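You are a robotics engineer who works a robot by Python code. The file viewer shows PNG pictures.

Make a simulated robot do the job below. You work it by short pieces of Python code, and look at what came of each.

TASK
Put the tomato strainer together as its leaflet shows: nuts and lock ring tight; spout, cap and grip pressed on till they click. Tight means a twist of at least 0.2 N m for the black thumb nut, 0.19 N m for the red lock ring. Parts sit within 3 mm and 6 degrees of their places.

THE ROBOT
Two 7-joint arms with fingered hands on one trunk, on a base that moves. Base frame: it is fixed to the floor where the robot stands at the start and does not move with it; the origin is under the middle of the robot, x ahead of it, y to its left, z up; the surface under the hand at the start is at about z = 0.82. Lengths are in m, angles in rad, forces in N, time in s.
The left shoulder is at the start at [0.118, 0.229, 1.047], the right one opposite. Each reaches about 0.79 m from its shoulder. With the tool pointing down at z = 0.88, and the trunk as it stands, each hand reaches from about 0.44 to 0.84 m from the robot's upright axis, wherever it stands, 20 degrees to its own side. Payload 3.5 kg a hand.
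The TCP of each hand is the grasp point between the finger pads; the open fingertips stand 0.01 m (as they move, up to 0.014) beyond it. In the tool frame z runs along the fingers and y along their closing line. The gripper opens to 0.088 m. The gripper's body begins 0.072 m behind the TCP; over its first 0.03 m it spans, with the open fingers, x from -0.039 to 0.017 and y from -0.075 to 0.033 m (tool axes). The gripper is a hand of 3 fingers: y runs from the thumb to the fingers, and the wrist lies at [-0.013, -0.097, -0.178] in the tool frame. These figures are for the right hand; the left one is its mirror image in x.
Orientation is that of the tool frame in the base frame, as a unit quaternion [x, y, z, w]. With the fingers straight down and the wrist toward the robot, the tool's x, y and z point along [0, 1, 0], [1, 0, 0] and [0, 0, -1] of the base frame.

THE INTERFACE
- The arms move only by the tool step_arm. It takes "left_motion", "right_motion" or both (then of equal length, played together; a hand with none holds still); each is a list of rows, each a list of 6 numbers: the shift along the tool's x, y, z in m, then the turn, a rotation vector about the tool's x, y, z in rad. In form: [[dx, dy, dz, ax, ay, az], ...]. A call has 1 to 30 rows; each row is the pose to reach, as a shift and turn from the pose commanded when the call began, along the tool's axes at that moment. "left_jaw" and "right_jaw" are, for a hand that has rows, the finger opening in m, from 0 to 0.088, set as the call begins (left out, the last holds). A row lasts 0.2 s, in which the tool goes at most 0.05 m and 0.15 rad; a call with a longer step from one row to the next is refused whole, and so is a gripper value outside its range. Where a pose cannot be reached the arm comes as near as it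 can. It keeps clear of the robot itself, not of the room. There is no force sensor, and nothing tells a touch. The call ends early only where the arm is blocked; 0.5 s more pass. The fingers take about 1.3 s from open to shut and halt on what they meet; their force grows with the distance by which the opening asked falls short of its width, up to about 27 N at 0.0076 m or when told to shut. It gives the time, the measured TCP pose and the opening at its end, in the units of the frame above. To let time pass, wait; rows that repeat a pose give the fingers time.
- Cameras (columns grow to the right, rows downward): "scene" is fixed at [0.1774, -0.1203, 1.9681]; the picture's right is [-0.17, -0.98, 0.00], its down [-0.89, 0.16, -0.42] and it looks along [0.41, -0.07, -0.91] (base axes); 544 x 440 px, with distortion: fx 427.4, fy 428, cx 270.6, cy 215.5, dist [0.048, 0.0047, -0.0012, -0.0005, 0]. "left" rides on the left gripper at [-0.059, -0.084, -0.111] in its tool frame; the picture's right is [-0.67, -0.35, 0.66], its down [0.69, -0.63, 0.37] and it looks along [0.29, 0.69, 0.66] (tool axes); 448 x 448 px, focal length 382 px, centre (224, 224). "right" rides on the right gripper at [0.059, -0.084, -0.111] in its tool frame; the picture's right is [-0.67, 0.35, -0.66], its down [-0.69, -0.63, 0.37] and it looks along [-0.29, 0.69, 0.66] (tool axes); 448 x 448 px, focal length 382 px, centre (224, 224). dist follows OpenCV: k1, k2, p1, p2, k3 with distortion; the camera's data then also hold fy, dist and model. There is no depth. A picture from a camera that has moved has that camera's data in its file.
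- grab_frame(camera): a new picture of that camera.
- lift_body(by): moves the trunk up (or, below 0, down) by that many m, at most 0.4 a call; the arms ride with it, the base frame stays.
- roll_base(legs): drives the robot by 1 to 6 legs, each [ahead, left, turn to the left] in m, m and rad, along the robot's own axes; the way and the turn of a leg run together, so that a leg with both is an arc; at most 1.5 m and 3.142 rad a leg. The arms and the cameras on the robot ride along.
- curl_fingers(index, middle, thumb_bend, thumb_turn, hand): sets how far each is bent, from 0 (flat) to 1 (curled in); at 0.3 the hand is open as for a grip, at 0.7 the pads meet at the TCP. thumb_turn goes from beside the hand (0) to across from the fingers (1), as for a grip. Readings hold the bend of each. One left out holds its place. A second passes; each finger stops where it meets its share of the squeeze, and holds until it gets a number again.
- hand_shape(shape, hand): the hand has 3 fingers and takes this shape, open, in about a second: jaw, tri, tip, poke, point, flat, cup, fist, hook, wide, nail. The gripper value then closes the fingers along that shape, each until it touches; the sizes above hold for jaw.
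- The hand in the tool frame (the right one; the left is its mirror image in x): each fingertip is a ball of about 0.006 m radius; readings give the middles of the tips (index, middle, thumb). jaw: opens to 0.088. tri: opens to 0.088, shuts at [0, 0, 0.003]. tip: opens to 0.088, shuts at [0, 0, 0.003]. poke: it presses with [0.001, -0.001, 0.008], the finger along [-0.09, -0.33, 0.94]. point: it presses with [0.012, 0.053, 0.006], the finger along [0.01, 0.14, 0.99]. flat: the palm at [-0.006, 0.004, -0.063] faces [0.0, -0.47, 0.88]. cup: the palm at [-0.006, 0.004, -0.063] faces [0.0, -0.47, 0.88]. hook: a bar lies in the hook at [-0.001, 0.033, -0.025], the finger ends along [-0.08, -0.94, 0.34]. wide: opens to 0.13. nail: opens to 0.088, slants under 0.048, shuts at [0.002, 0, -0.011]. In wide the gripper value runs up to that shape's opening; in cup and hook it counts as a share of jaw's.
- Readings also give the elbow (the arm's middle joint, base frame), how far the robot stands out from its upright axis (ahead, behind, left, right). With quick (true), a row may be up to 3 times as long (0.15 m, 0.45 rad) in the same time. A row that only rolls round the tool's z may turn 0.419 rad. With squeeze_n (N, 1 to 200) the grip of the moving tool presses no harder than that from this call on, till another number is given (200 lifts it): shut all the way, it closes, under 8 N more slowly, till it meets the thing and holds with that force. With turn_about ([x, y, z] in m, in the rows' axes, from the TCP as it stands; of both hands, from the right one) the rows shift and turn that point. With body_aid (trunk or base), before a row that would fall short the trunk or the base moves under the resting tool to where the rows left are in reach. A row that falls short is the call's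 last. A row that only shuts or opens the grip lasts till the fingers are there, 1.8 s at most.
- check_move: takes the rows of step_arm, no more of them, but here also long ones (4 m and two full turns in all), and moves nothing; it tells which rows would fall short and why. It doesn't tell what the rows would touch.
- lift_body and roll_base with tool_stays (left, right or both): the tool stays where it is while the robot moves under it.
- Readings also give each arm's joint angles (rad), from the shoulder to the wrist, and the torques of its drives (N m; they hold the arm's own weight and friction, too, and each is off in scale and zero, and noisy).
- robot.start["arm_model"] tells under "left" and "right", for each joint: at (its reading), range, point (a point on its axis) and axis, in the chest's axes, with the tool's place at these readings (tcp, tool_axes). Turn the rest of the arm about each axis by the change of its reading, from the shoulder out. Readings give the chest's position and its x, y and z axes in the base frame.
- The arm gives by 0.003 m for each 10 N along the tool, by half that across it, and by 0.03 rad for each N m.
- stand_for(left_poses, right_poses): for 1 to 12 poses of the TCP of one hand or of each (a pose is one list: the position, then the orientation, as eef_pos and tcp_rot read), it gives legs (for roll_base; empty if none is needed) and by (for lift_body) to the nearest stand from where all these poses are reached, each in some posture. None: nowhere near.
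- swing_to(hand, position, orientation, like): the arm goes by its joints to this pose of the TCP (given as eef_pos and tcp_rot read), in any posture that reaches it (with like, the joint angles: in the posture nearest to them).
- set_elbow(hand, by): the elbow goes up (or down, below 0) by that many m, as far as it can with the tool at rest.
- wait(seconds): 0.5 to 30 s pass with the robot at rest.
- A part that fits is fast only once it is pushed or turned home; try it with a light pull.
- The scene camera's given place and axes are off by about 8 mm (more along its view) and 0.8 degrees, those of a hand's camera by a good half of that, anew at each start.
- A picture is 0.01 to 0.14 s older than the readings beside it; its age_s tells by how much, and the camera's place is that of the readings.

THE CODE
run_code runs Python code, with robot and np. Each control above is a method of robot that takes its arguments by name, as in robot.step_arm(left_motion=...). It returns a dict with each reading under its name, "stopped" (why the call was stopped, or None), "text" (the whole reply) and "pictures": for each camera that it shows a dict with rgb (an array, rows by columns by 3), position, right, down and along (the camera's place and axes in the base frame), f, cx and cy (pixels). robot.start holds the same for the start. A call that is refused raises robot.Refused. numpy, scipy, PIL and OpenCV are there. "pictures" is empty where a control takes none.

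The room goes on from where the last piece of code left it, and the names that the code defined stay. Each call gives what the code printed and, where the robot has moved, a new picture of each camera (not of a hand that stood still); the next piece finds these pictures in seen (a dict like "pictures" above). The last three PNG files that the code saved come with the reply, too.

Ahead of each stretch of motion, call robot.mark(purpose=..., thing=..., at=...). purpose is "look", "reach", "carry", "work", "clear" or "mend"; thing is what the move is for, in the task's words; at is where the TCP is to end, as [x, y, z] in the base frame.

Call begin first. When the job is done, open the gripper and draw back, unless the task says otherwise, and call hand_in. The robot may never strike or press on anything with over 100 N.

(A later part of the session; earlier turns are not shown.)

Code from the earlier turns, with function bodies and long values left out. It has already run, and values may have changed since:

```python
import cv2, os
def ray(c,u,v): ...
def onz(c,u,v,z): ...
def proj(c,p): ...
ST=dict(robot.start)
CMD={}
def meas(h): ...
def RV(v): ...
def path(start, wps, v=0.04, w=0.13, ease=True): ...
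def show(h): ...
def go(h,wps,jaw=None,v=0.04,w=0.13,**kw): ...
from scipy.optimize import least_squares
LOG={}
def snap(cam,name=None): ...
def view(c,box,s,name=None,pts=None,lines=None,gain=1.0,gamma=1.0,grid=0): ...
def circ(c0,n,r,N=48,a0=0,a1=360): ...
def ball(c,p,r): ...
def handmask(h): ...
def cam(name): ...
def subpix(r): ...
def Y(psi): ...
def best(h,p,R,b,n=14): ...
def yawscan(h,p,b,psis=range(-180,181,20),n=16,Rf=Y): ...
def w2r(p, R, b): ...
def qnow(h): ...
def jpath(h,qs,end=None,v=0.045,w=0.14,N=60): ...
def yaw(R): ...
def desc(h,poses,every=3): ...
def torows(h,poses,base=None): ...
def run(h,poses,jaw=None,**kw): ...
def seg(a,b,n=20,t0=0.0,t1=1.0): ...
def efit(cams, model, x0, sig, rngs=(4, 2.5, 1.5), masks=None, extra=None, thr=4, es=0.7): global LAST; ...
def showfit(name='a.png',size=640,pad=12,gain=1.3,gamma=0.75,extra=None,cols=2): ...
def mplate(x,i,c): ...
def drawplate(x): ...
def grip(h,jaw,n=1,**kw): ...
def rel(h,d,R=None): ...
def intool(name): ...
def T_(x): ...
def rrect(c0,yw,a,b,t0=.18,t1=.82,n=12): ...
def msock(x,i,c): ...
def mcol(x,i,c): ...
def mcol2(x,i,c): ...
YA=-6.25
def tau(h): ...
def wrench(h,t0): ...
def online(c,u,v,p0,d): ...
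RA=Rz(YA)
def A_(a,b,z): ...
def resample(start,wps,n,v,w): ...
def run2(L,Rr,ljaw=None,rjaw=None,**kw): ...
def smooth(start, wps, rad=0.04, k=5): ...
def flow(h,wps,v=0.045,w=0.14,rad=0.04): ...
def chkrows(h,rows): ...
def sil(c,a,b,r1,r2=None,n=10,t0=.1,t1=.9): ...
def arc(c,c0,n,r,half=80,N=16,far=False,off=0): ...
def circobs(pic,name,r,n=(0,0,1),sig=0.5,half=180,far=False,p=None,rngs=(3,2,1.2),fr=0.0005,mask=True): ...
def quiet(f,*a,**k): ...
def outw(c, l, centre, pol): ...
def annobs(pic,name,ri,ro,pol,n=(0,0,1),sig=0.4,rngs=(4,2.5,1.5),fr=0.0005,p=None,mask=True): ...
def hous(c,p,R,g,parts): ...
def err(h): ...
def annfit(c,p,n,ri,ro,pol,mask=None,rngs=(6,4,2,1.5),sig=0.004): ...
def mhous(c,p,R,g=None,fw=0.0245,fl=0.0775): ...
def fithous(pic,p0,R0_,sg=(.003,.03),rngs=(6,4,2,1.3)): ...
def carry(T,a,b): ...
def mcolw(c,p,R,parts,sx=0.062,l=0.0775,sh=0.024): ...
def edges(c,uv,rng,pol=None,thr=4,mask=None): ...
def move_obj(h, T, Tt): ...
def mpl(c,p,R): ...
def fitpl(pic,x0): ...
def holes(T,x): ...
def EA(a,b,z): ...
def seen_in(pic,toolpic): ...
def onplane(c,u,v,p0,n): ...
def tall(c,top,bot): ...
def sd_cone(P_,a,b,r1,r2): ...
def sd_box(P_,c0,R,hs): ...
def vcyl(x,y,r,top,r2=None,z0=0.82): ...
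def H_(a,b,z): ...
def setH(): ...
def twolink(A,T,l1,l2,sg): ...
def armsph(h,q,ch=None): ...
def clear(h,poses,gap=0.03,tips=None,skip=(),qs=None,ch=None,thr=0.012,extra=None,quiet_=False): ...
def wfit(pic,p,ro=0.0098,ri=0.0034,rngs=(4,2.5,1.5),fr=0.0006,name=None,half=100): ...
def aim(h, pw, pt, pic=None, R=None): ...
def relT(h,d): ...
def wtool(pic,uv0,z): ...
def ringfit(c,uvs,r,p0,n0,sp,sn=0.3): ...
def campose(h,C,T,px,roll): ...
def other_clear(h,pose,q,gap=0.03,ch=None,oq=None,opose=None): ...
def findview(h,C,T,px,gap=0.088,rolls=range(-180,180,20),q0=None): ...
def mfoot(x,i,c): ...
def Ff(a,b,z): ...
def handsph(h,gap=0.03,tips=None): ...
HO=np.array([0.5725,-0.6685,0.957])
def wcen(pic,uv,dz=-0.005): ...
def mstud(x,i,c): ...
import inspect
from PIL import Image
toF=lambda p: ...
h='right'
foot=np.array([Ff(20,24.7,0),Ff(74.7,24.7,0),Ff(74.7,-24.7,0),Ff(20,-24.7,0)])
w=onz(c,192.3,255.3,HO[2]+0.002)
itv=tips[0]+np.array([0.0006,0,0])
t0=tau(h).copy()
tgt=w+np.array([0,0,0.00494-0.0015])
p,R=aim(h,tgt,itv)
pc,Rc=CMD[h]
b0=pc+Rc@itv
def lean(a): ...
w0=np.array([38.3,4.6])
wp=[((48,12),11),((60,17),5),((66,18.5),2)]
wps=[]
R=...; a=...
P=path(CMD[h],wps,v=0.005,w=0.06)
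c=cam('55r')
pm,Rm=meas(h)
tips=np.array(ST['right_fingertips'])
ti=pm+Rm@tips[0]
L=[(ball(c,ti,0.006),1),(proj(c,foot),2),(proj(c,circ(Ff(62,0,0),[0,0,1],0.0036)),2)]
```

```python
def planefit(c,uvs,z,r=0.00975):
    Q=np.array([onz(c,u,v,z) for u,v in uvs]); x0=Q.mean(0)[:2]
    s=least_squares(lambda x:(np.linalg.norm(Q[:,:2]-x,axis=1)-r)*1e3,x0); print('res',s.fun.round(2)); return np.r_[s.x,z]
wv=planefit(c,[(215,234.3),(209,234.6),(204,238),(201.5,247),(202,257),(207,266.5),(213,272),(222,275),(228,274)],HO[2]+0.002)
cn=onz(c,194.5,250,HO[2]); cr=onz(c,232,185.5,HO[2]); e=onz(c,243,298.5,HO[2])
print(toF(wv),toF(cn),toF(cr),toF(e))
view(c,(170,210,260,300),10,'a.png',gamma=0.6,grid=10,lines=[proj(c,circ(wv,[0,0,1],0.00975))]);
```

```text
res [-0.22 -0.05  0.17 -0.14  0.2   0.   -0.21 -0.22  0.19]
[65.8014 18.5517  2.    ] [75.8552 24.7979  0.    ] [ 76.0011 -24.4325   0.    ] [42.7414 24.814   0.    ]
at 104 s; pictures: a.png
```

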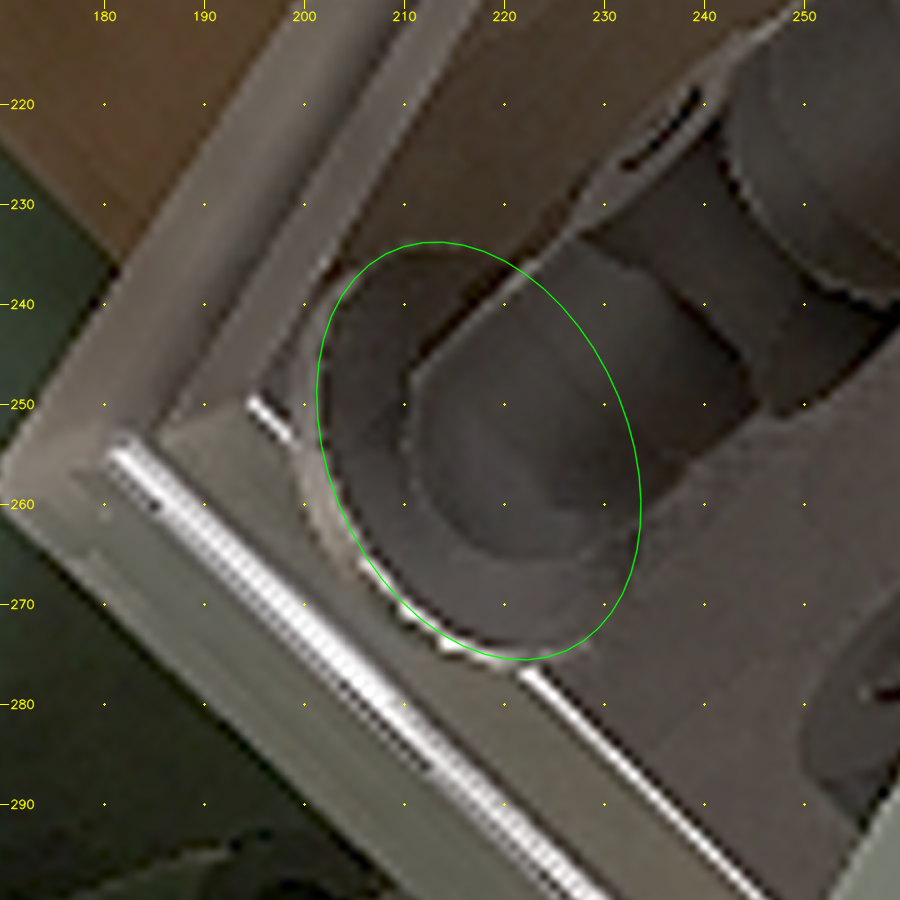

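```python
go(h,[rel(h,EA(0.0052,0.0014,0))],v=0.003)
print(wrench(h,t0).round(2)); print(ST['right_fingertips'])
snap('right','56r'); c=cam('56r'); pm,Rm=meas(h); tips=np.array(ST['right_fingertips']); ti=pm+Rm@tips[0]; print('index',toF(ti))
view(c,(175,210,265,300),10,'a.png',gamma=0.6,grid=10);
```

```text
right t 104.9 pos [ 0.6476 -0.6311  0.9661] err [-0.892  -0.4229  1.9064] rot err [ 0.0019 -0.0483 -0.0589] gap 0.0405 
   q [2.292, 1.412, -1.948, 1.499, -2.519, 2.307, -1.927] tau [8.39, 0.07, 3.67, -0.85, -0.21, -0.19, 0.08]
[ 4.28  1.13  2.59 -0.41  1.09 -0.62]
[[-0.0002, 0.0273, 0.0035], [-0.0062, -0.0032, -0.0401], [0.0, -0.0265, 0.0017]]
index [70.2348 18.0544  5.6054]
at 105 s; pictures: scene, right, a.png
```

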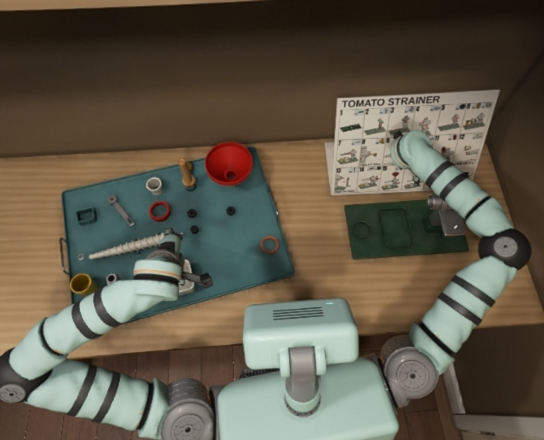

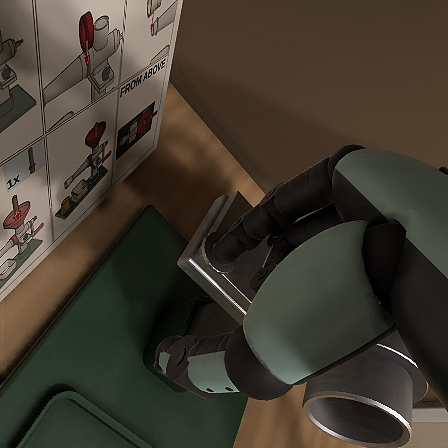

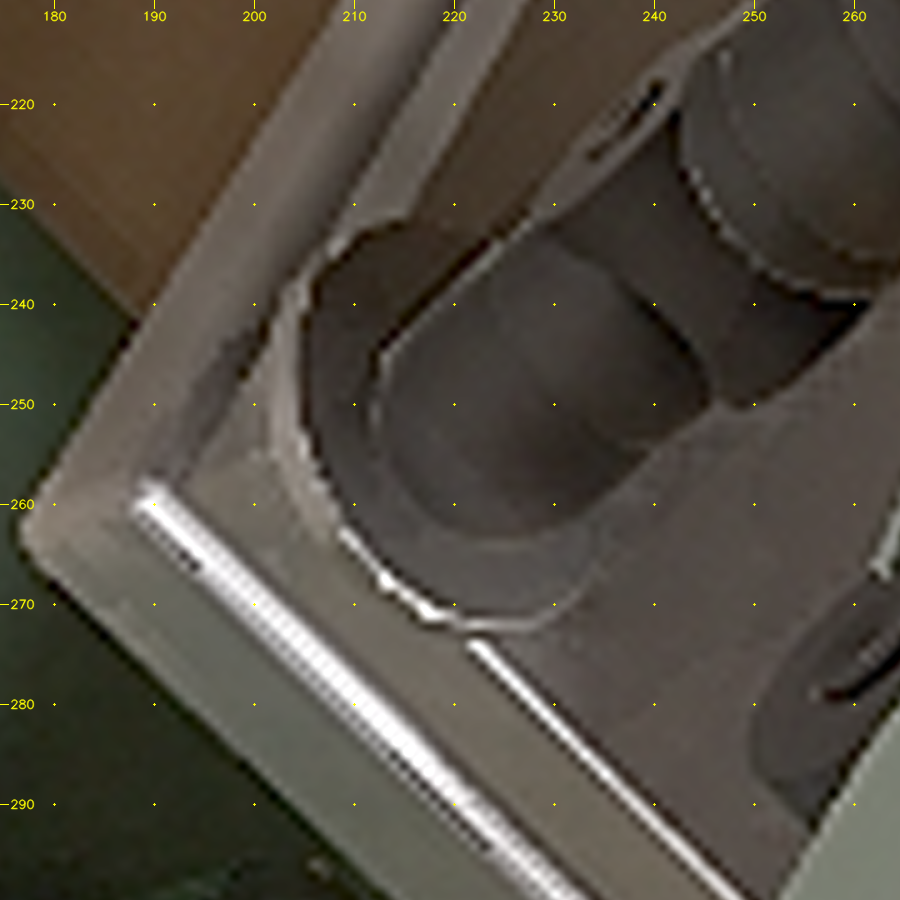

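```python
wv=planefit(c,[(214,231.7),(210,233.3),(206,239),(204.5,247),(205.3,256),(209,263),(213,267.6),(218,271),(225,272.3),(231,270),(234.3,264)],HO[2]+0.002)
e1p=onz(c,222,274,HO[2]); e=onz(c,248,299,HO[2]); f1=onz(c,216,230,HO[2]); f2=onz(c,227,211.5,HO[2])
print(toF(wv),toF(e1p),toF(e),toF(f1),toF(f2))
```

```text
res [-0.03 -0.08 -0.33 -0.3   0.22  0.1   0.03 -0.06 -0.18 -0.08 -0.31]
[70.6058 17.9532  2.    ] [63.6831 24.9258  0.    ] [45.2576 24.4559  0.    ] [76.9132  8.3195  0.    ] [76.5645 -6.2704  0.    ]
at 105 s; pictures: none, as the robot has not moved
```

```python
p=rel(h,EA(0.0018,0.0024,0))
run(h,[rel(h,EA(0.0012,0.0016,0)),p,p,(p[0]+[0,0,0.003],p[1]),(p[0]+[0,0,0.007],p[1]),(p[0]+[0,0,0.014],p[1])]); show(h)
snap('right','57r'); c=cam('57r'); pm,Rm=meas(h); tips=np.array(ST['right_fingertips']); ti=pm+Rm@tips[0]; print('index',toF(ti),tips)
view(c,(160,215,250,305),10,'a.png',gamma=0.6,grid=10);
```

```text
right t 106.6 pos [ 0.6503 -0.6283  0.9795] err [-0.2426  0.1873  1.3064] rot err [ 0.1184 -0.0547  0.0535] gap 0.0399 
   q [2.327, 1.396, -1.963, 1.473, -2.519, 2.332, -1.963] tau [8.63, -1.46, 3.95, -1.22, -0.42, -0.26, 0.07]
index [72.1426 22.1392 18.2696] [[-0.0007  0.0263  0.0042]
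 [-0.0062 -0.0032 -0.0401]
 [ 0.     -0.0265  0.0017]]
at 107 s; pictures: scene, right, a.png
```

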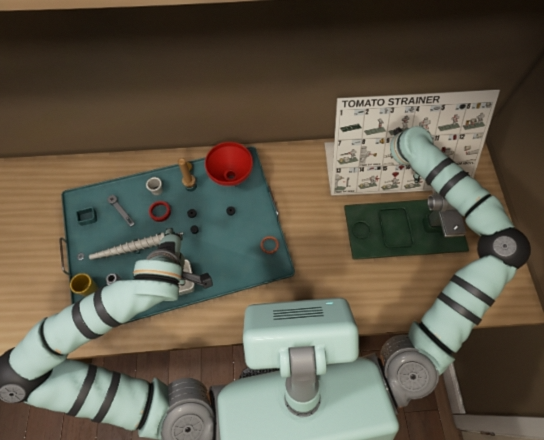

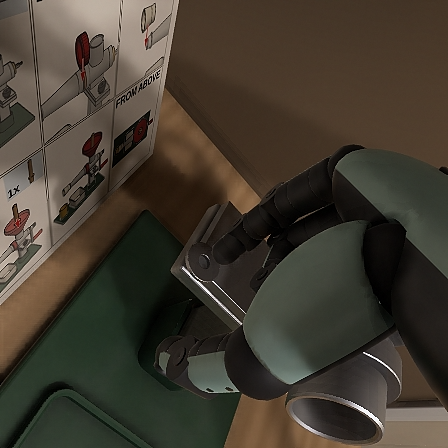

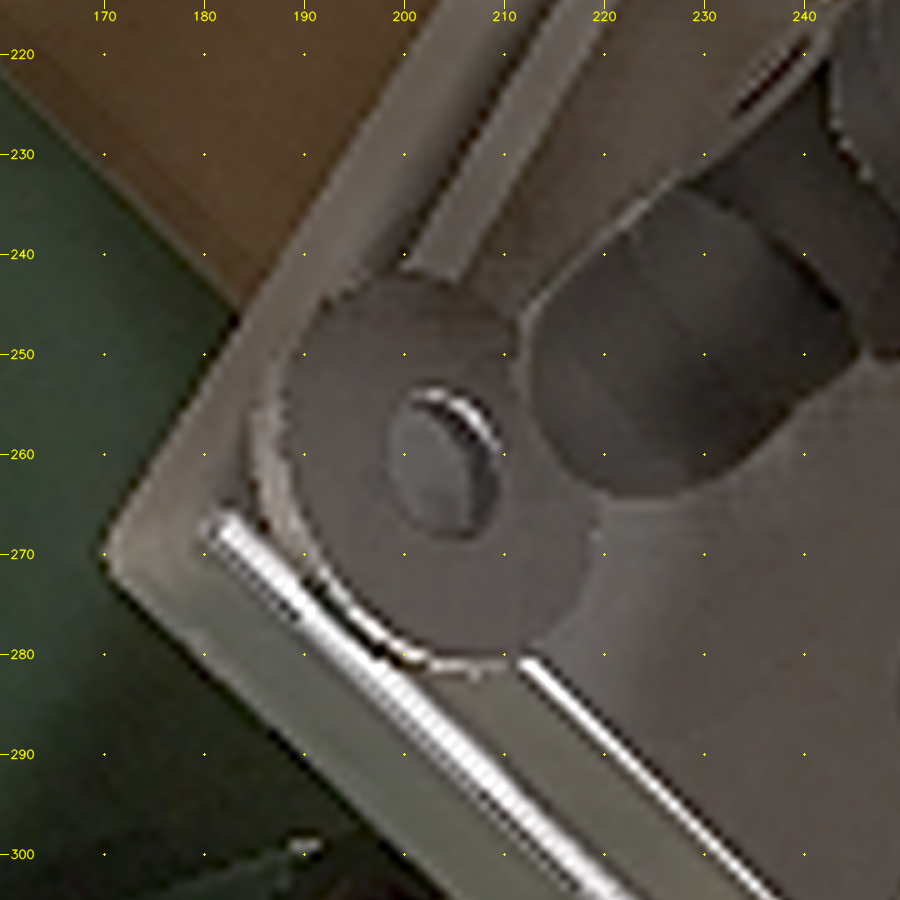

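```python
wv=planefit(c,[(199,241.5),(192,244.7),(188.5,251),(187.6,258),(189.5,267),(193,274),(199,279.3),(206,281),(212,280),(217.5,274),(219.6,266),(210,246)],HO[2]+0.002)
print(toF(wv),toF(onz(c,203.9,261,HO[2]+0.002)),[toF(onz(c,u,v,HO[2])).round(1) for u,v in [(212.5,281),(236,304),(205.5,242),(219,218)]])
R=Y(YA-45); mid=np.array([0,0,0.003])
W1=wv.copy()
p,R=aim(h,wv+[0,0,0.008],mid,R=R)
P=path(CMD[h],[(p,R)],v=0.02,w=0.16 if False else 0.14); print(len(P))
tp=np.array([[0,0.021,0.003],[-0.0062,-0.0032,-0.0401],[0,-0.021,0.003]])
clear(h,P,gap=0.03,tips=tp,thr=0.02); chkrows(h,P)
for pp,RR in P: print(toF(pp+RR@tp[0]).round(1),toF(pp+RR@tp[2]).round(1))
```

```text
res [ 0.22  0.12  0.01  0.03  0.08  0.34  0.23 -0.13 -0.02  0.07  0.46  0.13]
[71.6815 20.6911  2.    ] [71.7076 20.5074  2.    ] [array([61.5, 23.9,  0. ]), array([43.7, 23.8,  0. ]), array([75. ,  9.3,  0. ]), array([75.1, -9.8,  0. ])]
7
clear: [(6.1, 'plate', 5, 'indextip'), (17.0, 'collar', 6, 'thumb'), (18.5, 'inlet', 6, 'palm')]
right 7 rows: every row is in reach
[74.5 24.8 17.3] [71.5 66.7 17.3]
[77.  20.5 15.7] [68.6 61.7 15.8]
[79.5 16.6 14.1] [65.7 56.3 14.2]
[81.8 13.1 12.5] [63.  50.6 12.6]
[84.   9.8 10.9] [60.4 44.6 11. ]
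[86.   6.9  9.4] [58.1 38.3  9.4]
[86.8  5.7  8.7] [57.1 35.4  8.7]
at 107 s; pictures: scene
```

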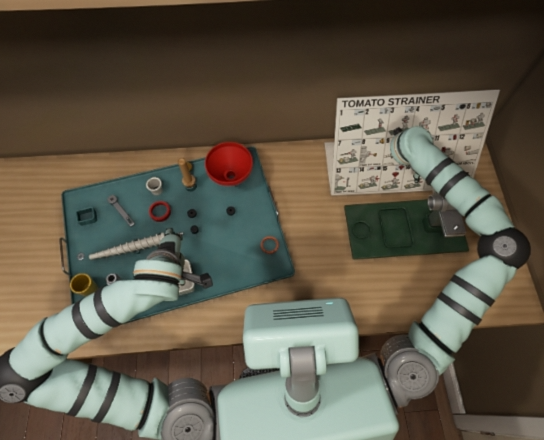

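```python
robot.mark(purpose='mend',thing='washer',at=p.tolist())
run(h,P,0.03); show(h)
snap('right','58r'); c=cam('58r'); pm,Rm=meas(h); tips=np.array(ST['right_fingertips']); print(tips, toF(pm+Rm@tips[0]),toF(pm+Rm@tips[2]))
L=[(ball(c,pm+Rm@tips[0],0.006),1),(ball(c,pm+Rm@tips[2],0.006),1),(proj(c,foot),2),(proj(c,circ(Ff(62,0,0),[0,0,1],0.0036)),2),(proj(c,circ(Ff(62,0,17.5),[0,0,1],0.003)),2),proj(c,circ(wv,[0,0,1],0.00975))]
view(c,(140,210,300,370),6,'a.png',gamma=0.6,grid=10,lines=L);view(c,(150,250,250,350),9,'b.png',gamma=0.6,grid=10);
```

```text
right t 108.3 pos [ 0.6466 -0.6558  0.9689] err [0.3471 0.1292 0.2064] rot err [ 0.0701  0.1461 -0.105 ] gap 0.029 
   q [2.243, 1.733, -1.813, 1.759, -2.388, 1.714, -2.29] tau [6.45, -1.3, 4.7, -0.87, -0.44, -0.27, 0.11]
[[ 0.      0.0215  0.0029]
 [-0.0062 -0.0032 -0.0401]
 [ 0.0001 -0.0209  0.0025]] [87.4441  5.4637  8.9452] [57.5898 35.5701  9.4531]
at 108 s; pictures: scene, right, a.png, b.png
```

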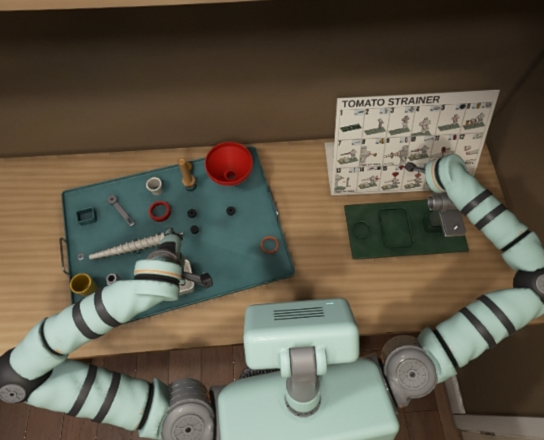

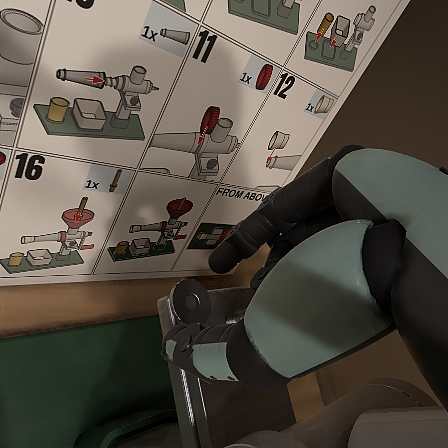

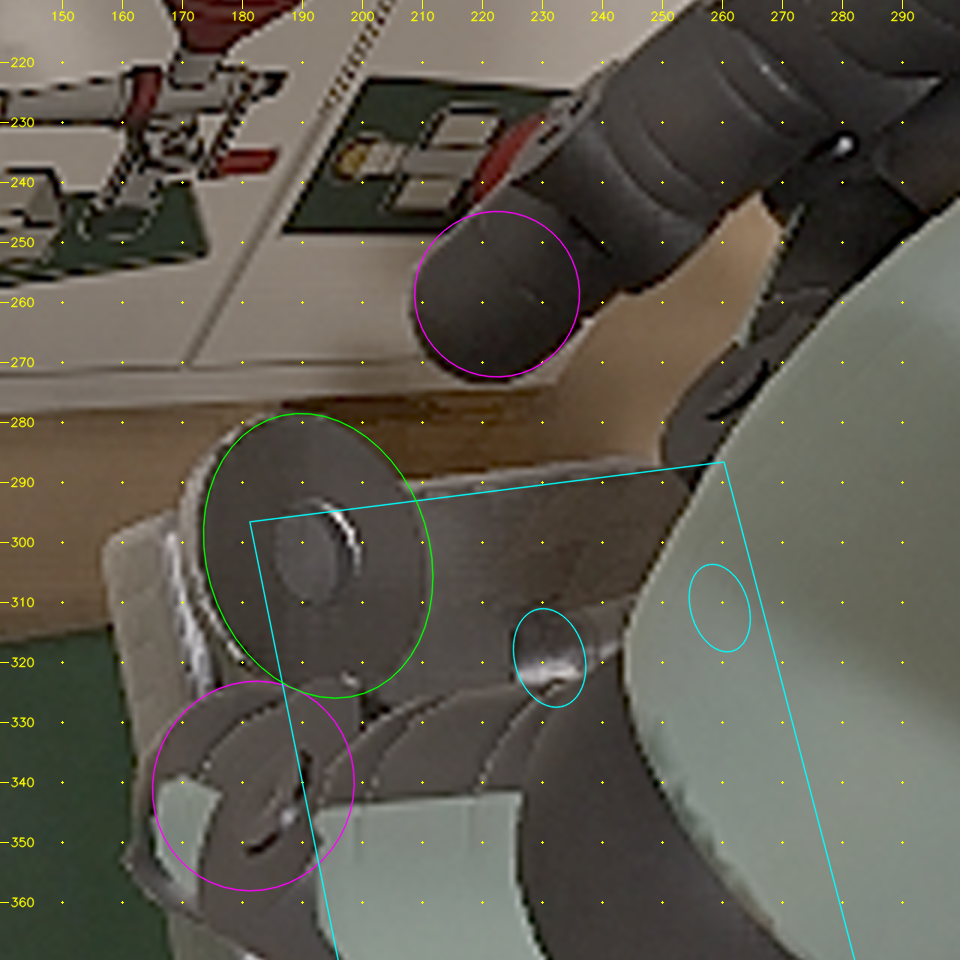

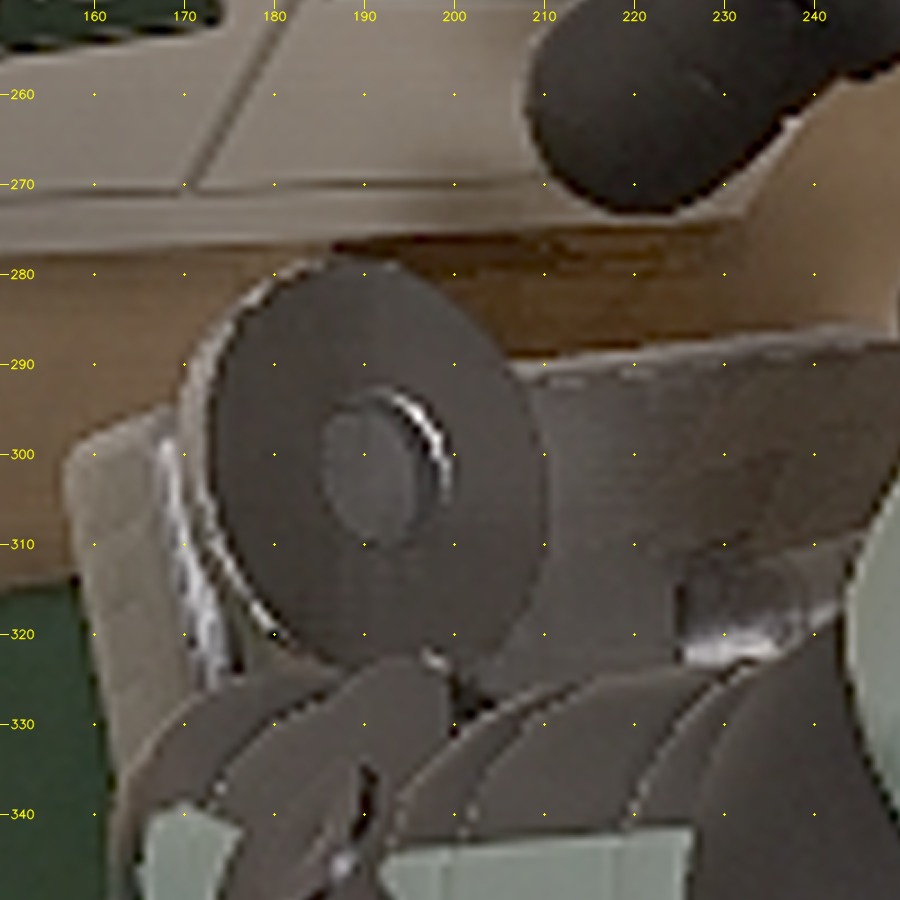

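```python
wv=planefit(c,[(189,278),(180,281.5),(174.5,289),(172.7,300),(175,311),(181,320.5),(206,319),(210.3,308),(208,293),(202,284),(196,279.6)],HO[2]+0.002)
print(toF(wv),toF(onz(c,192.3,301.8,HO[2]+0.002)),'in tool',Rm.T@(wv-pm)*1e3)
mid=(tips[0]+tips[2])/2
p,R=aim(h,wv-[0,0,0.0012],mid); print((p-CMD[h][0])*1e3)
t0=tau(h).copy()
robot.mark(purpose='reach',thing='washer',at=p.tolist())
go(h,[(p,R)],v=0.004); print(wrench(h,t0).round(2))
snap('right','59r'); c=cam('59r'); pm,Rm=meas(h); tips=np.array(ST['right_fingertips']); print(tips, toF(pm+Rm@tips[0]),toF(pm+Rm@tips[2]))
ct=intool('59r'); Rt=Rm.T
L=[(ball(c,pm+Rm@tips[0],0.006),1),(ball(c,pm+Rm@tips[2],0.006),1),(proj(c,circ(pm+Rm@mid+[0,0,0.001],[0,0,1],0.00975)),0),(proj(c,circ(pm+Rm@mid+[0,0,0.001],[0,0,1],0.0034)),0)]
view(c,(155,240,265,350),8,'a.png',gamma=0.6,grid=10,lines=L);
```

```text
res [ 0.06 -0.17 -0.2  -0.17  0.02  0.27 -0.26 -0.15 -0.02  0.06  0.13]
[71.8318 21.1948  2.    ] [71.6593 21.1956  2.    ] in tool [ 0.052  -0.6455  9.9016]
[-0.6072  0.7485 -8.3992]
right t 109.6 pos [ 0.6463 -0.656   0.9614] err [ 0.6543 -0.8193  1.1056] rot err [ 0.1081  0.038  -0.105 ] gap 0.029 
   q [2.222, 1.735, -1.815, 1.772, -2.388, 1.691, -2.262] tau [6.88, -1.03, 4.88, -0.73, -0.52, -0.23, 0.11]
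[ 1.39 -0.25 -0.78  0.09  0.16 -0.01]
[[ 0.      0.0215  0.0029]
 [-0.0062 -0.0032 -0.0401]
 [ 0.0001 -0.0209  0.0025]] [87.1729  5.2347  1.4594] [57.3178 35.3407  1.9395]
at 110 s; pictures: scene, right, a.png
```

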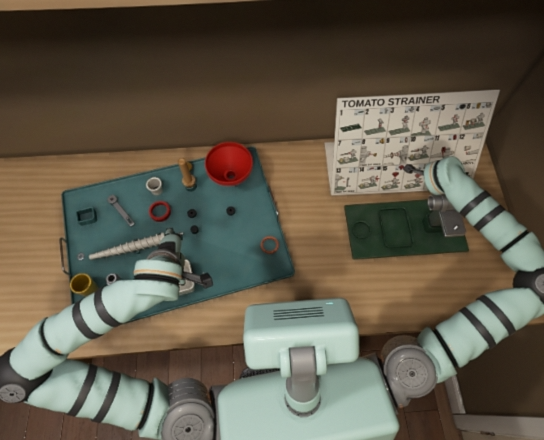

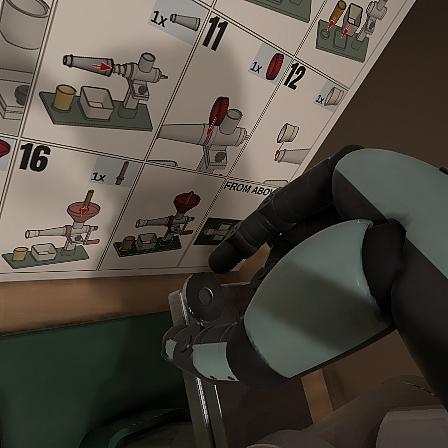

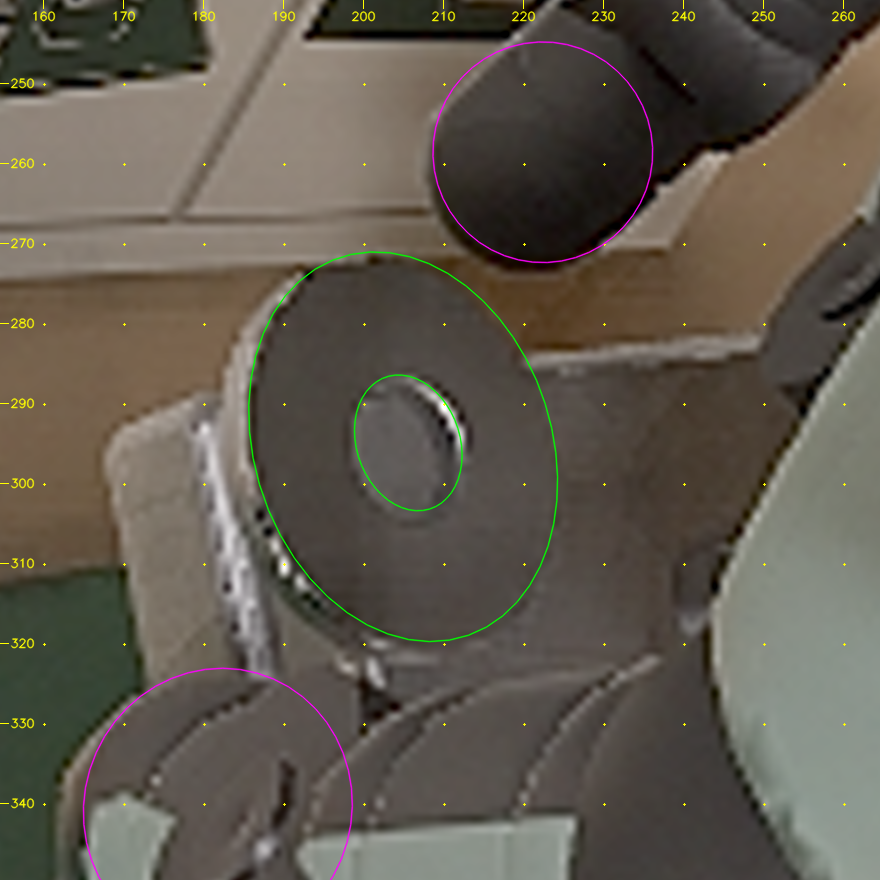

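```python
grip(h,0.0,n=2,squeeze_n=6)
snap('right','60r'); c=cam('60r'); pm,Rm=meas(h); tips=np.array(ST['right_fingertips'])
L=[(ball(c,pm+Rm@tips[0],0.006),1),(ball(c,pm+Rm@tips[2],0.006),1),(proj(c,circ(pm+Rm@mid+[0,0,0.001],[0,0,1],0.00975)),0),(proj(c,circ(pm+Rm@mid+[0,0,0.001],[0,0,1],0.0034)),0)]
view(c,(155,240,265,350),8,'a.png',gamma=0.6,grid=10,lines=L);
```

```text
right t 111.1 pos [ 0.646  -0.656   0.9614] err [ 0.3543 -0.8193  1.1056] rot err [ 0.1081  0.038  -0.105 ] gap 0.0125 
   q [2.222, 1.735, -1.815, 1.773, -2.389, 1.693, -2.262] tau [5.79, -1.08, 4.14, -0.96, -0.21, 0.13, -0.07]
tips [[0.001, 0.0084, 0.0026], [-0.0073, -0.0038, -0.0455], [0.0012, -0.0088, 0.0028]] bend [0.68, 0.97, 0.65, 1.0]
at 111 s; pictures: scene, right, a.png
```

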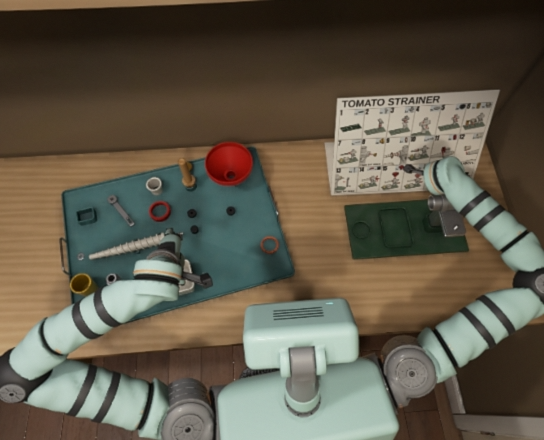

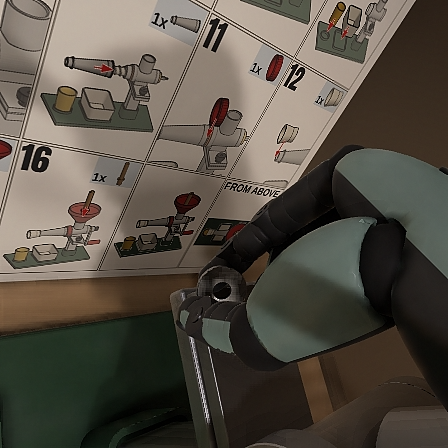

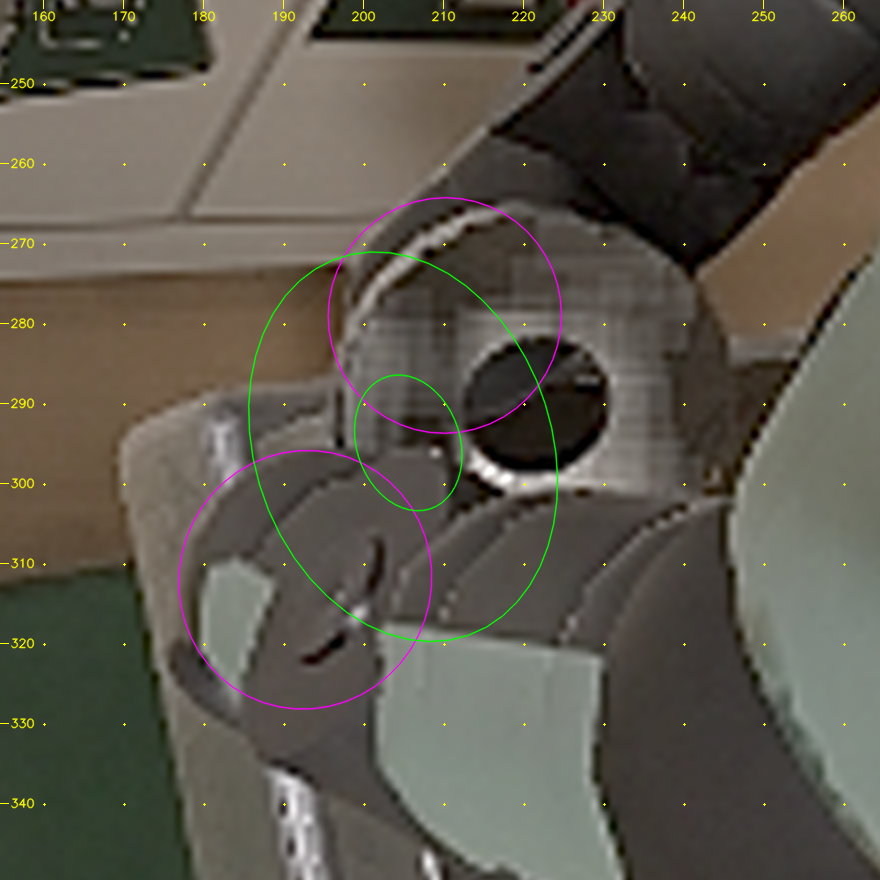

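```python
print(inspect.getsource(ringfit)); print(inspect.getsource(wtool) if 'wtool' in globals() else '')
view(c,(185,250,260,315),13,'a.png',gamma=0.7,grid=5);
snap('right','61r'); c2=cam('61r'); print(np.abs(c2['rgb'].astype(int)-c['rgb'].astype(int))[260:310,190:250].mean())
```

```text
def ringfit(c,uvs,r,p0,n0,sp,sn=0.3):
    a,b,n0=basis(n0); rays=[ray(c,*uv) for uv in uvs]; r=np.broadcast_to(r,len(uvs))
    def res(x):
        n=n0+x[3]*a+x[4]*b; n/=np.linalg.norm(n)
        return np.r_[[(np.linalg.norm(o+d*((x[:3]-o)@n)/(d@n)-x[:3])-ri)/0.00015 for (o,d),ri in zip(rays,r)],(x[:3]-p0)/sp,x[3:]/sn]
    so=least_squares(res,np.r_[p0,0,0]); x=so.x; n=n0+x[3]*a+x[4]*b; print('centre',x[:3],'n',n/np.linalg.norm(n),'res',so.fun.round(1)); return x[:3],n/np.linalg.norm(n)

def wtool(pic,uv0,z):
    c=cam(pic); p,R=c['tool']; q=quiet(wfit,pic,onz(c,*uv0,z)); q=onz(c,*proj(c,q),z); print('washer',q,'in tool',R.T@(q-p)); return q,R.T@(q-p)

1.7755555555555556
at 111 s; pictures: a.png
```

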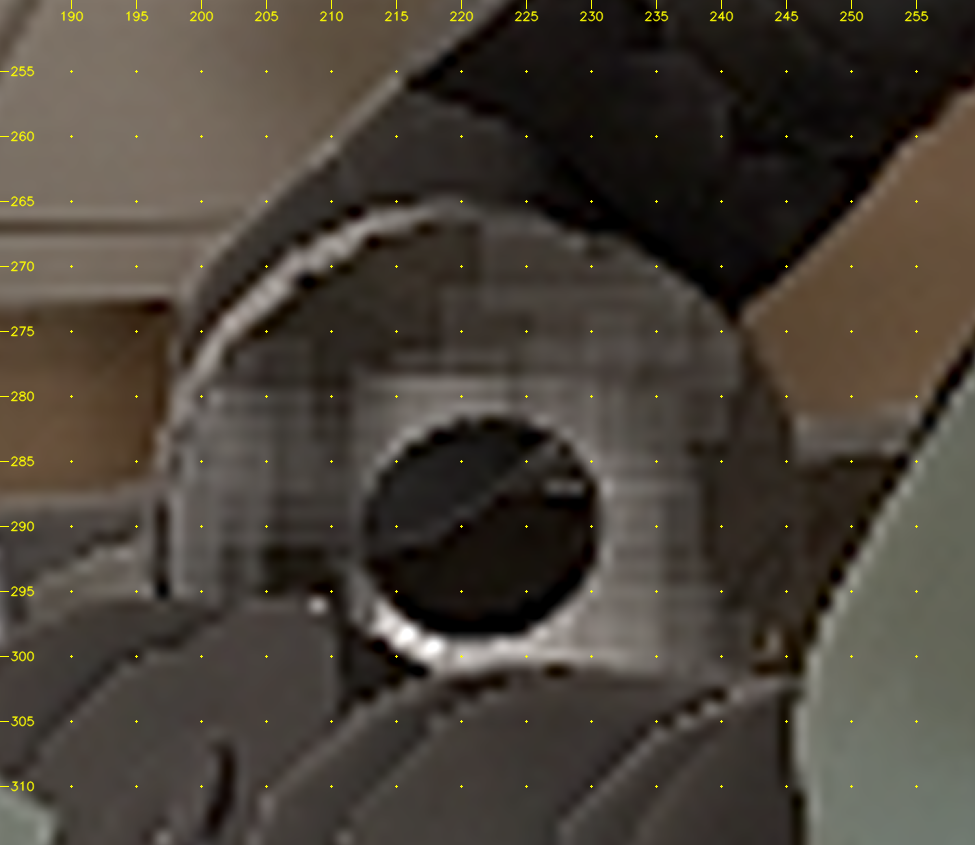

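```python
ct=intool('60r')
uo=[(198.3,294),(198.3,287),(199.6,281),(202.6,275.6),(207,271.5),(212,268.3),(218,266.3),(224,265.8),(230,267.3),(235,269.7),(240,273.3),(243.3,278),(245.5,284),(246,291)]
ui=[(212.3,291),(214,286),(218,282.5),(223,281.5),(228,283.3),(230.7,289),(229,294.5),(224.5,298),(219.5,298.5),(214.5,295.8)]
for n0 in [(0.4,-0.8,-0.45),(0.0,-0.5,-0.85),(0.7,-0.4,-0.6),(0.1,-0.85,-0.5)]:
    cc,nn=ringfit(ct,uo+ui,[0.00975]*len(uo)+[0.0034]*len(ui),np.array([-0.003,0,-0.005]),np.array(n0),0.01,0.5)
o,d=ray(ct,221.7,290.2); print(o,d)
for z in [-0.008,-0.006,-0.004,-0.002,0,0.002]: print(o+d*(z-o[2])/d[2])
```

```text
centre [-0.0027  0.0035 -0.0034] n [ 0.6048 -0.4921 -0.6262] res [-1.6 -1.   0.3  0.8 -0.1 -0.1 -0.1  0.2 -0.8 -0.8  0.4  0.2 -0.  -0.5  2.4  0.8 -0.2  0.1  1.6  1.6  0.4 -0.3  0.1  1.4  0.   0.3  0.2 -0.7  0.5]
centre [-0.0033  0.0041 -0.0027] n [ 0.1498 -0.6803 -0.7175] res [-1.8 -1.5 -0.3  0.2 -0.5 -0.3 -0.1  0.3 -0.6 -0.7  0.4  0.3  0.2  0.2  3.   1.5  0.6  0.6  1.5  1.   0.1 -0.1  0.6  1.9 -0.   0.4  0.2 -0.3 -0.5]
centre [-0.0027  0.0034 -0.0035] n [ 0.6073 -0.4877 -0.6271] res [-1.6 -1.1  0.3  0.8 -0.1 -0.1 -0.1  0.2 -0.7 -0.8  0.4  0.2 -0.1 -0.5  2.4  0.7 -0.2  0.1  1.6  1.6  0.5 -0.2  0.1  1.3  0.   0.3  0.2  0.2  0.1]
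centre [-0.0033  0.0041 -0.0027] n [ 0.1517 -0.6836 -0.7139] res [-1.8 -1.6 -0.3  0.2 -0.5 -0.2 -0.1  0.3 -0.6 -0.7  0.4  0.3  0.2  0.1  3.   1.5  0.6  0.6  1.5  1.   0.1 -0.1  0.6  2.  -0.   0.4  0.2 -0.1  0.6]
[ 0.0584 -0.0839 -0.1132] [-0.3997  0.5707  0.7173]
[-0.0003 -0.0002 -0.008 ]
[-0.0014  0.0014 -0.006 ]
[-0.0025  0.003  -0.004 ]
[-0.0036  0.0046 -0.002 ]
[-0.0047  0.0062  0.    ]
[-0.0058  0.0077  0.002 ]
at 111 s; pictures: none, as the robot has not moved
```

```python
for k,c_ in LOG.items():
    if 'hand' in c_ and c_['hand']=='right':
        p_,R_=c_['tool']; t=c_.get('tips')
        try: n_=int(''.join(x for x in k if x.isdigit()))
        except: continue
        if n_>=26: print(k,toF(p_).round(1),'yaw %.0f'%yaw(R_),'z',(RA.T@R_[:,2]).round(2),None if t is None else (t[[0,2]]*1e3).round(1).tolist())
```

```text
26r [  4.5   1.9 138.2] yaw -49 z [-0.04 -0.03 -1.  ] [[5.4, 38.8, 3.0], [0.1, -39.2, 2.6]]
27r [135.4 494.2 137.5] yaw -23 z [-0.03 -0.04 -1.  ] [[-0.3, 48.9, 1.8], [0.0, -50.1, 0.7]]
28r [194.4 871.9 -89.5] yaw -12 z [ 0.  0. -1.] [[1.2, 20.7, -10.8], [1.1, -21.0, -12.2]]
29r [ 196.1  868.5 -132. ] yaw -12 z [ 0.  0. -1.] [[1.2, 20.7, -10.8], [1.1, -21.0, -12.2]]
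30r [ 194.1  869.1 -136.6] yaw -12 z [ 0.01  0.   -1.  ] [[0.8, 19.8, -11.6], [1.1, -21.0, -12.2]]
31r [ 194.2  869.2 -137.1] yaw -12 z [ 0.  0. -1.] [[2.3, 13.0, -10.6], [2.4, -16.0, -11.9]]
32r [ 193.8  866.1 -114.2] yaw -12 z [ 0.  0. -1.] [[2.9, 4.7, -10.7], [1.7, -9.2, -10.8]]
33r [ 192.8  870.9 -131.3] yaw -12 z [ 0.03 -0.   -1.  ] [[0.8, 20.1, -9.7], [1.0, -19.6, -10.4]]
34r [ 192.8  870.1 -135.6] yaw -12 z [ 0.03  0.   -1.  ] [[0.8, 20.8, -10.6], [1.1, -19.6, -12.0]]
35r [ 193.2  870.4 -135.4] yaw -12 z [ 0.03  0.   -1.  ] [[2.0, 10.8, -9.9], [2.5, -14.8, -11.9]]
36r [ 191.7  870.4 -110.7] yaw -12 z [ 0.03 -0.   -1.  ] [[3.0, 10.5, -11.8], [2.0, -14.4, -11.1]]
37r [ 56.8  82.2 129.8] yaw -72 z [ 0.  0. -1.] [[2.5, 9.9, -9.3], [2.0, -15.2, -10.8]]
38r [61.2  0.9 23.3] yaw -92 z [ 0.   -0.03 -1.  ] [[2.1, 11.1, -9.1], [2.8, -15.6, -11.8]]
39r [60.  -1.2 15.9] yaw -92 z [ 0.12 -0.02 -0.99] [[2.6, 10.7, -9.8], [2.8, -15.6, -11.8]]
40r [59.3 -2.  10.7] yaw -92 z [ 0.12 -0.02 -0.99] [[3.1, 5.6, -12.0], [2.2, -11.9, -12.8]]
41r [59.3 -2.  10.7] yaw -92 z [ 0.12 -0.02 -0.99] [[3.1, 5.6, -12.0], [2.2, -11.9, -12.8]]
42r [59.2 -1.8 10.6] yaw -92 z [ 0.12 -0.02 -0.99] [[1.3, 18.7, -11.5], [0.5, -19.7, -11.5]]
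43r [65.2  8.  -2.2] yaw -96 z [-0.05  0.   -1.  ] [[1.3, 18.7, -11.5], [0.5, -19.7, -11.5]]
44r [51.  -6.2 -1.2] yaw -85 z [-0.1  -0.01 -0.99] [[1.3, 18.7, -11.5], [0.5, -19.7, -11.5]]
45r [49.6 -5.4 -4.3] yaw -85 z [-0.1  -0.01 -0.99] [[1.5, 19.6, -10.6], [0.5, -19.7, -11.5]]
46r [49.8 -5.2 -4.4] yaw -85 z [-0.1  -0.01 -0.99] [[1.6, 11.4, -10.6], [1.5, -14.9, -12.0]]
47r [46.1 -5.8 -2.1] yaw -104 z [-0.1  -0.02 -1.  ] [[0.6, 19.0, -10.6], [0.9, -20.0, -12.4]]
48r [45.4 -5.  -5.7] yaw -104 z [-0.09 -0.01 -1.  ] [[0.6, 19.0, -10.6], [0.9, -20.0, -12.4]]
49r [45.6 -4.7 -5.5] yaw -104 z [-0.09 -0.01 -1.  ] [[2.0, 12.2, -10.3], [1.8, -14.6, -11.7]]
50r [57.7 -2.1 16.6] yaw -104 z [-0.1  -0.01 -1.  ] [[3.1, 3.5, -10.7], [1.6, -8.0, -12.0]]
51r [53.9 27.5 91.5] yaw -92 z [ 0.  0. -1.] [[0.3, 36.1, -3.9], [-0.7, -35.3, -4.6]]
52r [53.8 27.3 91.9] yaw -92 z [ 0.  0. -1.] [[-0.1, 49.0, 1.5], [-0.4, -48.2, 1.9]]
53r [39.2 31.8 23.6] yaw -96 z [-0.26 -0.   -0.97] [[-0.4, 26.2, 3.4], [0.4, -26.2, 2.3]]
54r [39.1 30.6 10.1] yaw -96 z [-0.26 -0.   -0.97] [[-0.4, 26.2, 3.4], [0.4, -26.2, 2.3]]
55r [65.  43.4  8.7] yaw -96 z [-0.03  0.   -1.  ] [[0.9, 23.7, 2.7], [0.0, -26.5, 1.7]]
56r [70.6 45.4  9.1] yaw -96 z [-0.03  0.   -1.  ] [[-0.2, 27.3, 3.5], [0.0, -26.5, 1.7]]
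57r [73.  48.4 22.5] yaw -96 z [-0.03  0.   -1.  ] [[-0.7, 26.3, 4.2], [0.0, -26.5, 1.7]]
58r [72.3 20.7 11.9] yaw -51 z [-0.  0. -1.] [[0.0, 21.5, 2.9], [0.1, -20.9, 2.5]]
59r [72.  20.5  4.4] yaw -51 z [-0.  0. -1.] [[0.0, 21.5, 2.9], [0.1, -20.9, 2.5]]
60r [71.7 20.4  4.4] yaw -51 z [-0.  0. -1.] [[1.0, 8.4, 2.6], [1.2, -8.8, 2.8]]
61r [71.7 20.4  4.4] yaw -51 z [-0.  0. -1.] [[1.0, 8.4, 2.6], [1.2, -8.8, 2.8]]
at 111 s; pictures: none, as the robot has not moved
```

```python
ims=[]
for k in ['34r','35r','36r','37r','38r','39r','40r','46r','48r','49r','50r','42r']:
    im=view(LOG[k],(170,230,290,350),3.2,gamma=0.65); im=np.ascontiguousarray(im); cv2.putText(im,k,(5,20),0,0.7,(255,255,0),2); ims.append(im)
Image.fromarray(np.vstack([np.hstack(ims[i:i+3]) for i in (0,3)])).save('a.png')
Image.fromarray(np.vstack([np.hstack(ims[i:i+3]) for i in (6,9)])).save('b.png')
```

```text
at 111 s; pictures: a.png, b.png
```

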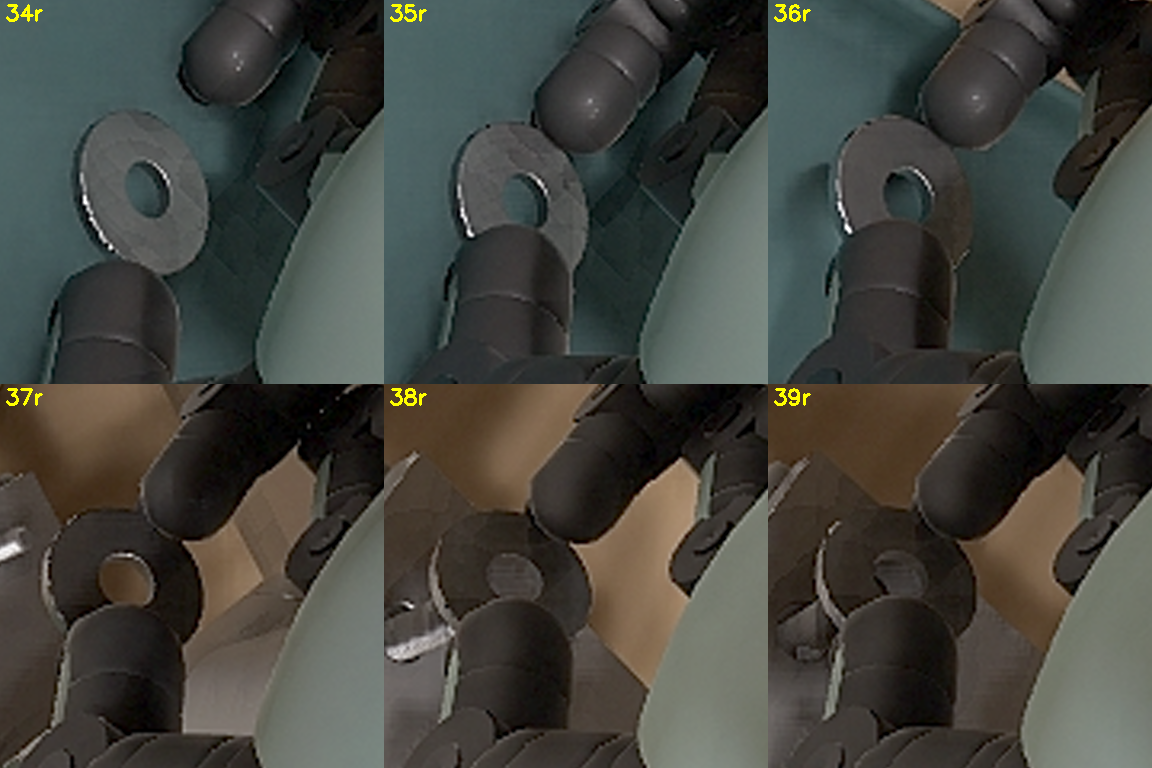

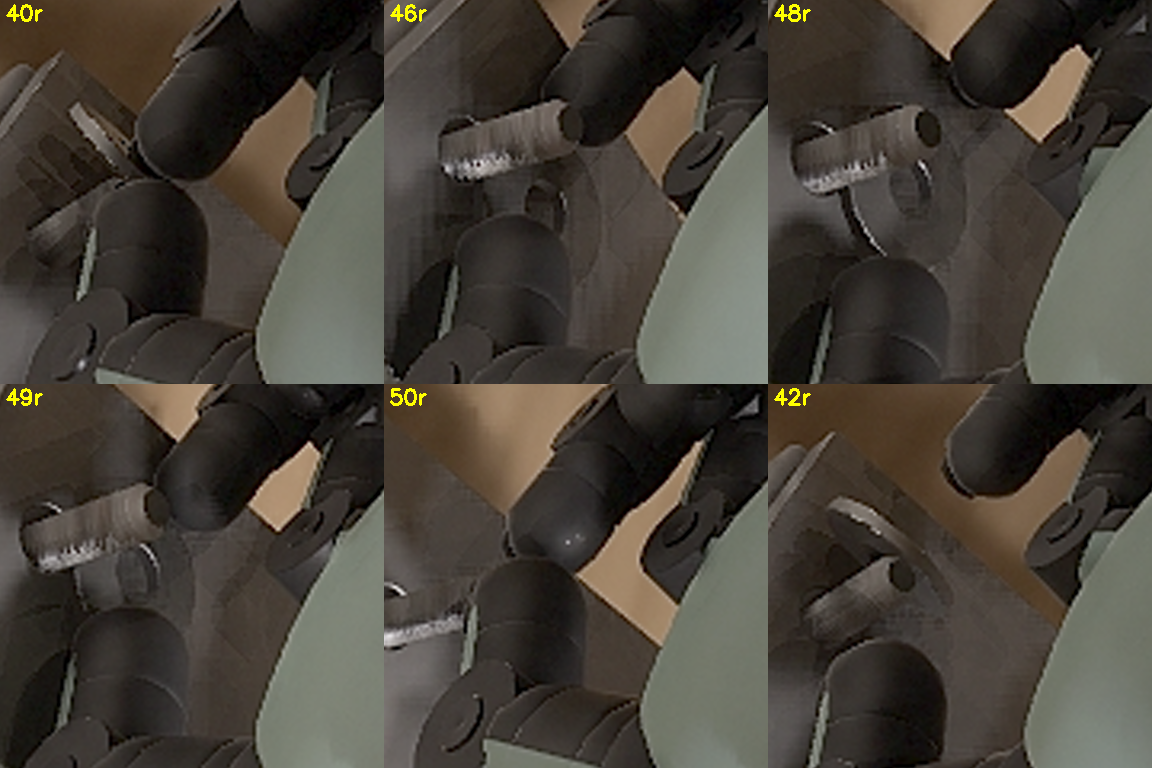

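```python
robot.mark(purpose='mend',thing='washer',at=(CMD[h][0]+[0,0,0.004]).tolist())
run(h,[rel(h,EA(-0.0003,-0.0003,0.0015)),rel(h,EA(-0.0007,-0.0007,0.003))],squeeze_n=3); show(h); print(ST['right_fingertips'],wrench(h,t0).round(2))
snap('right','62r'); c=cam('62r'); pm,Rm=meas(h); tips=np.array(ST['right_fingertips'])
L=[(ball(c,pm+Rm@tips[0],0.006),1),(ball(c,pm+Rm@tips[2],0.006),1)]
view(c,(155,240,265,350),8,'a.png',gamma=0.6,grid=10,lines=L);
```

```text
right t 111.7 pos [ 0.6447 -0.6559  0.9649] err [-0.1736 -0.0997  1.6056] rot err [ 0.1081  0.038  -0.105 ] gap 0.0093 
   q [2.229, 1.738, -1.812, 1.772, -2.389, 1.702, -2.272] tau [6.12, -0.26, 4.37, -1.23, -0.38, 0.02, 0.0]
[[0.0012, 0.0076, 0.0021], [-0.0069, -0.0028, -0.0465], [0.0002, -0.008, 0.0024]] [ 2.02  1.67 -0.54 -0.21 -0.07 -0.11]
at 112 s; pictures: scene, right, a.png
```

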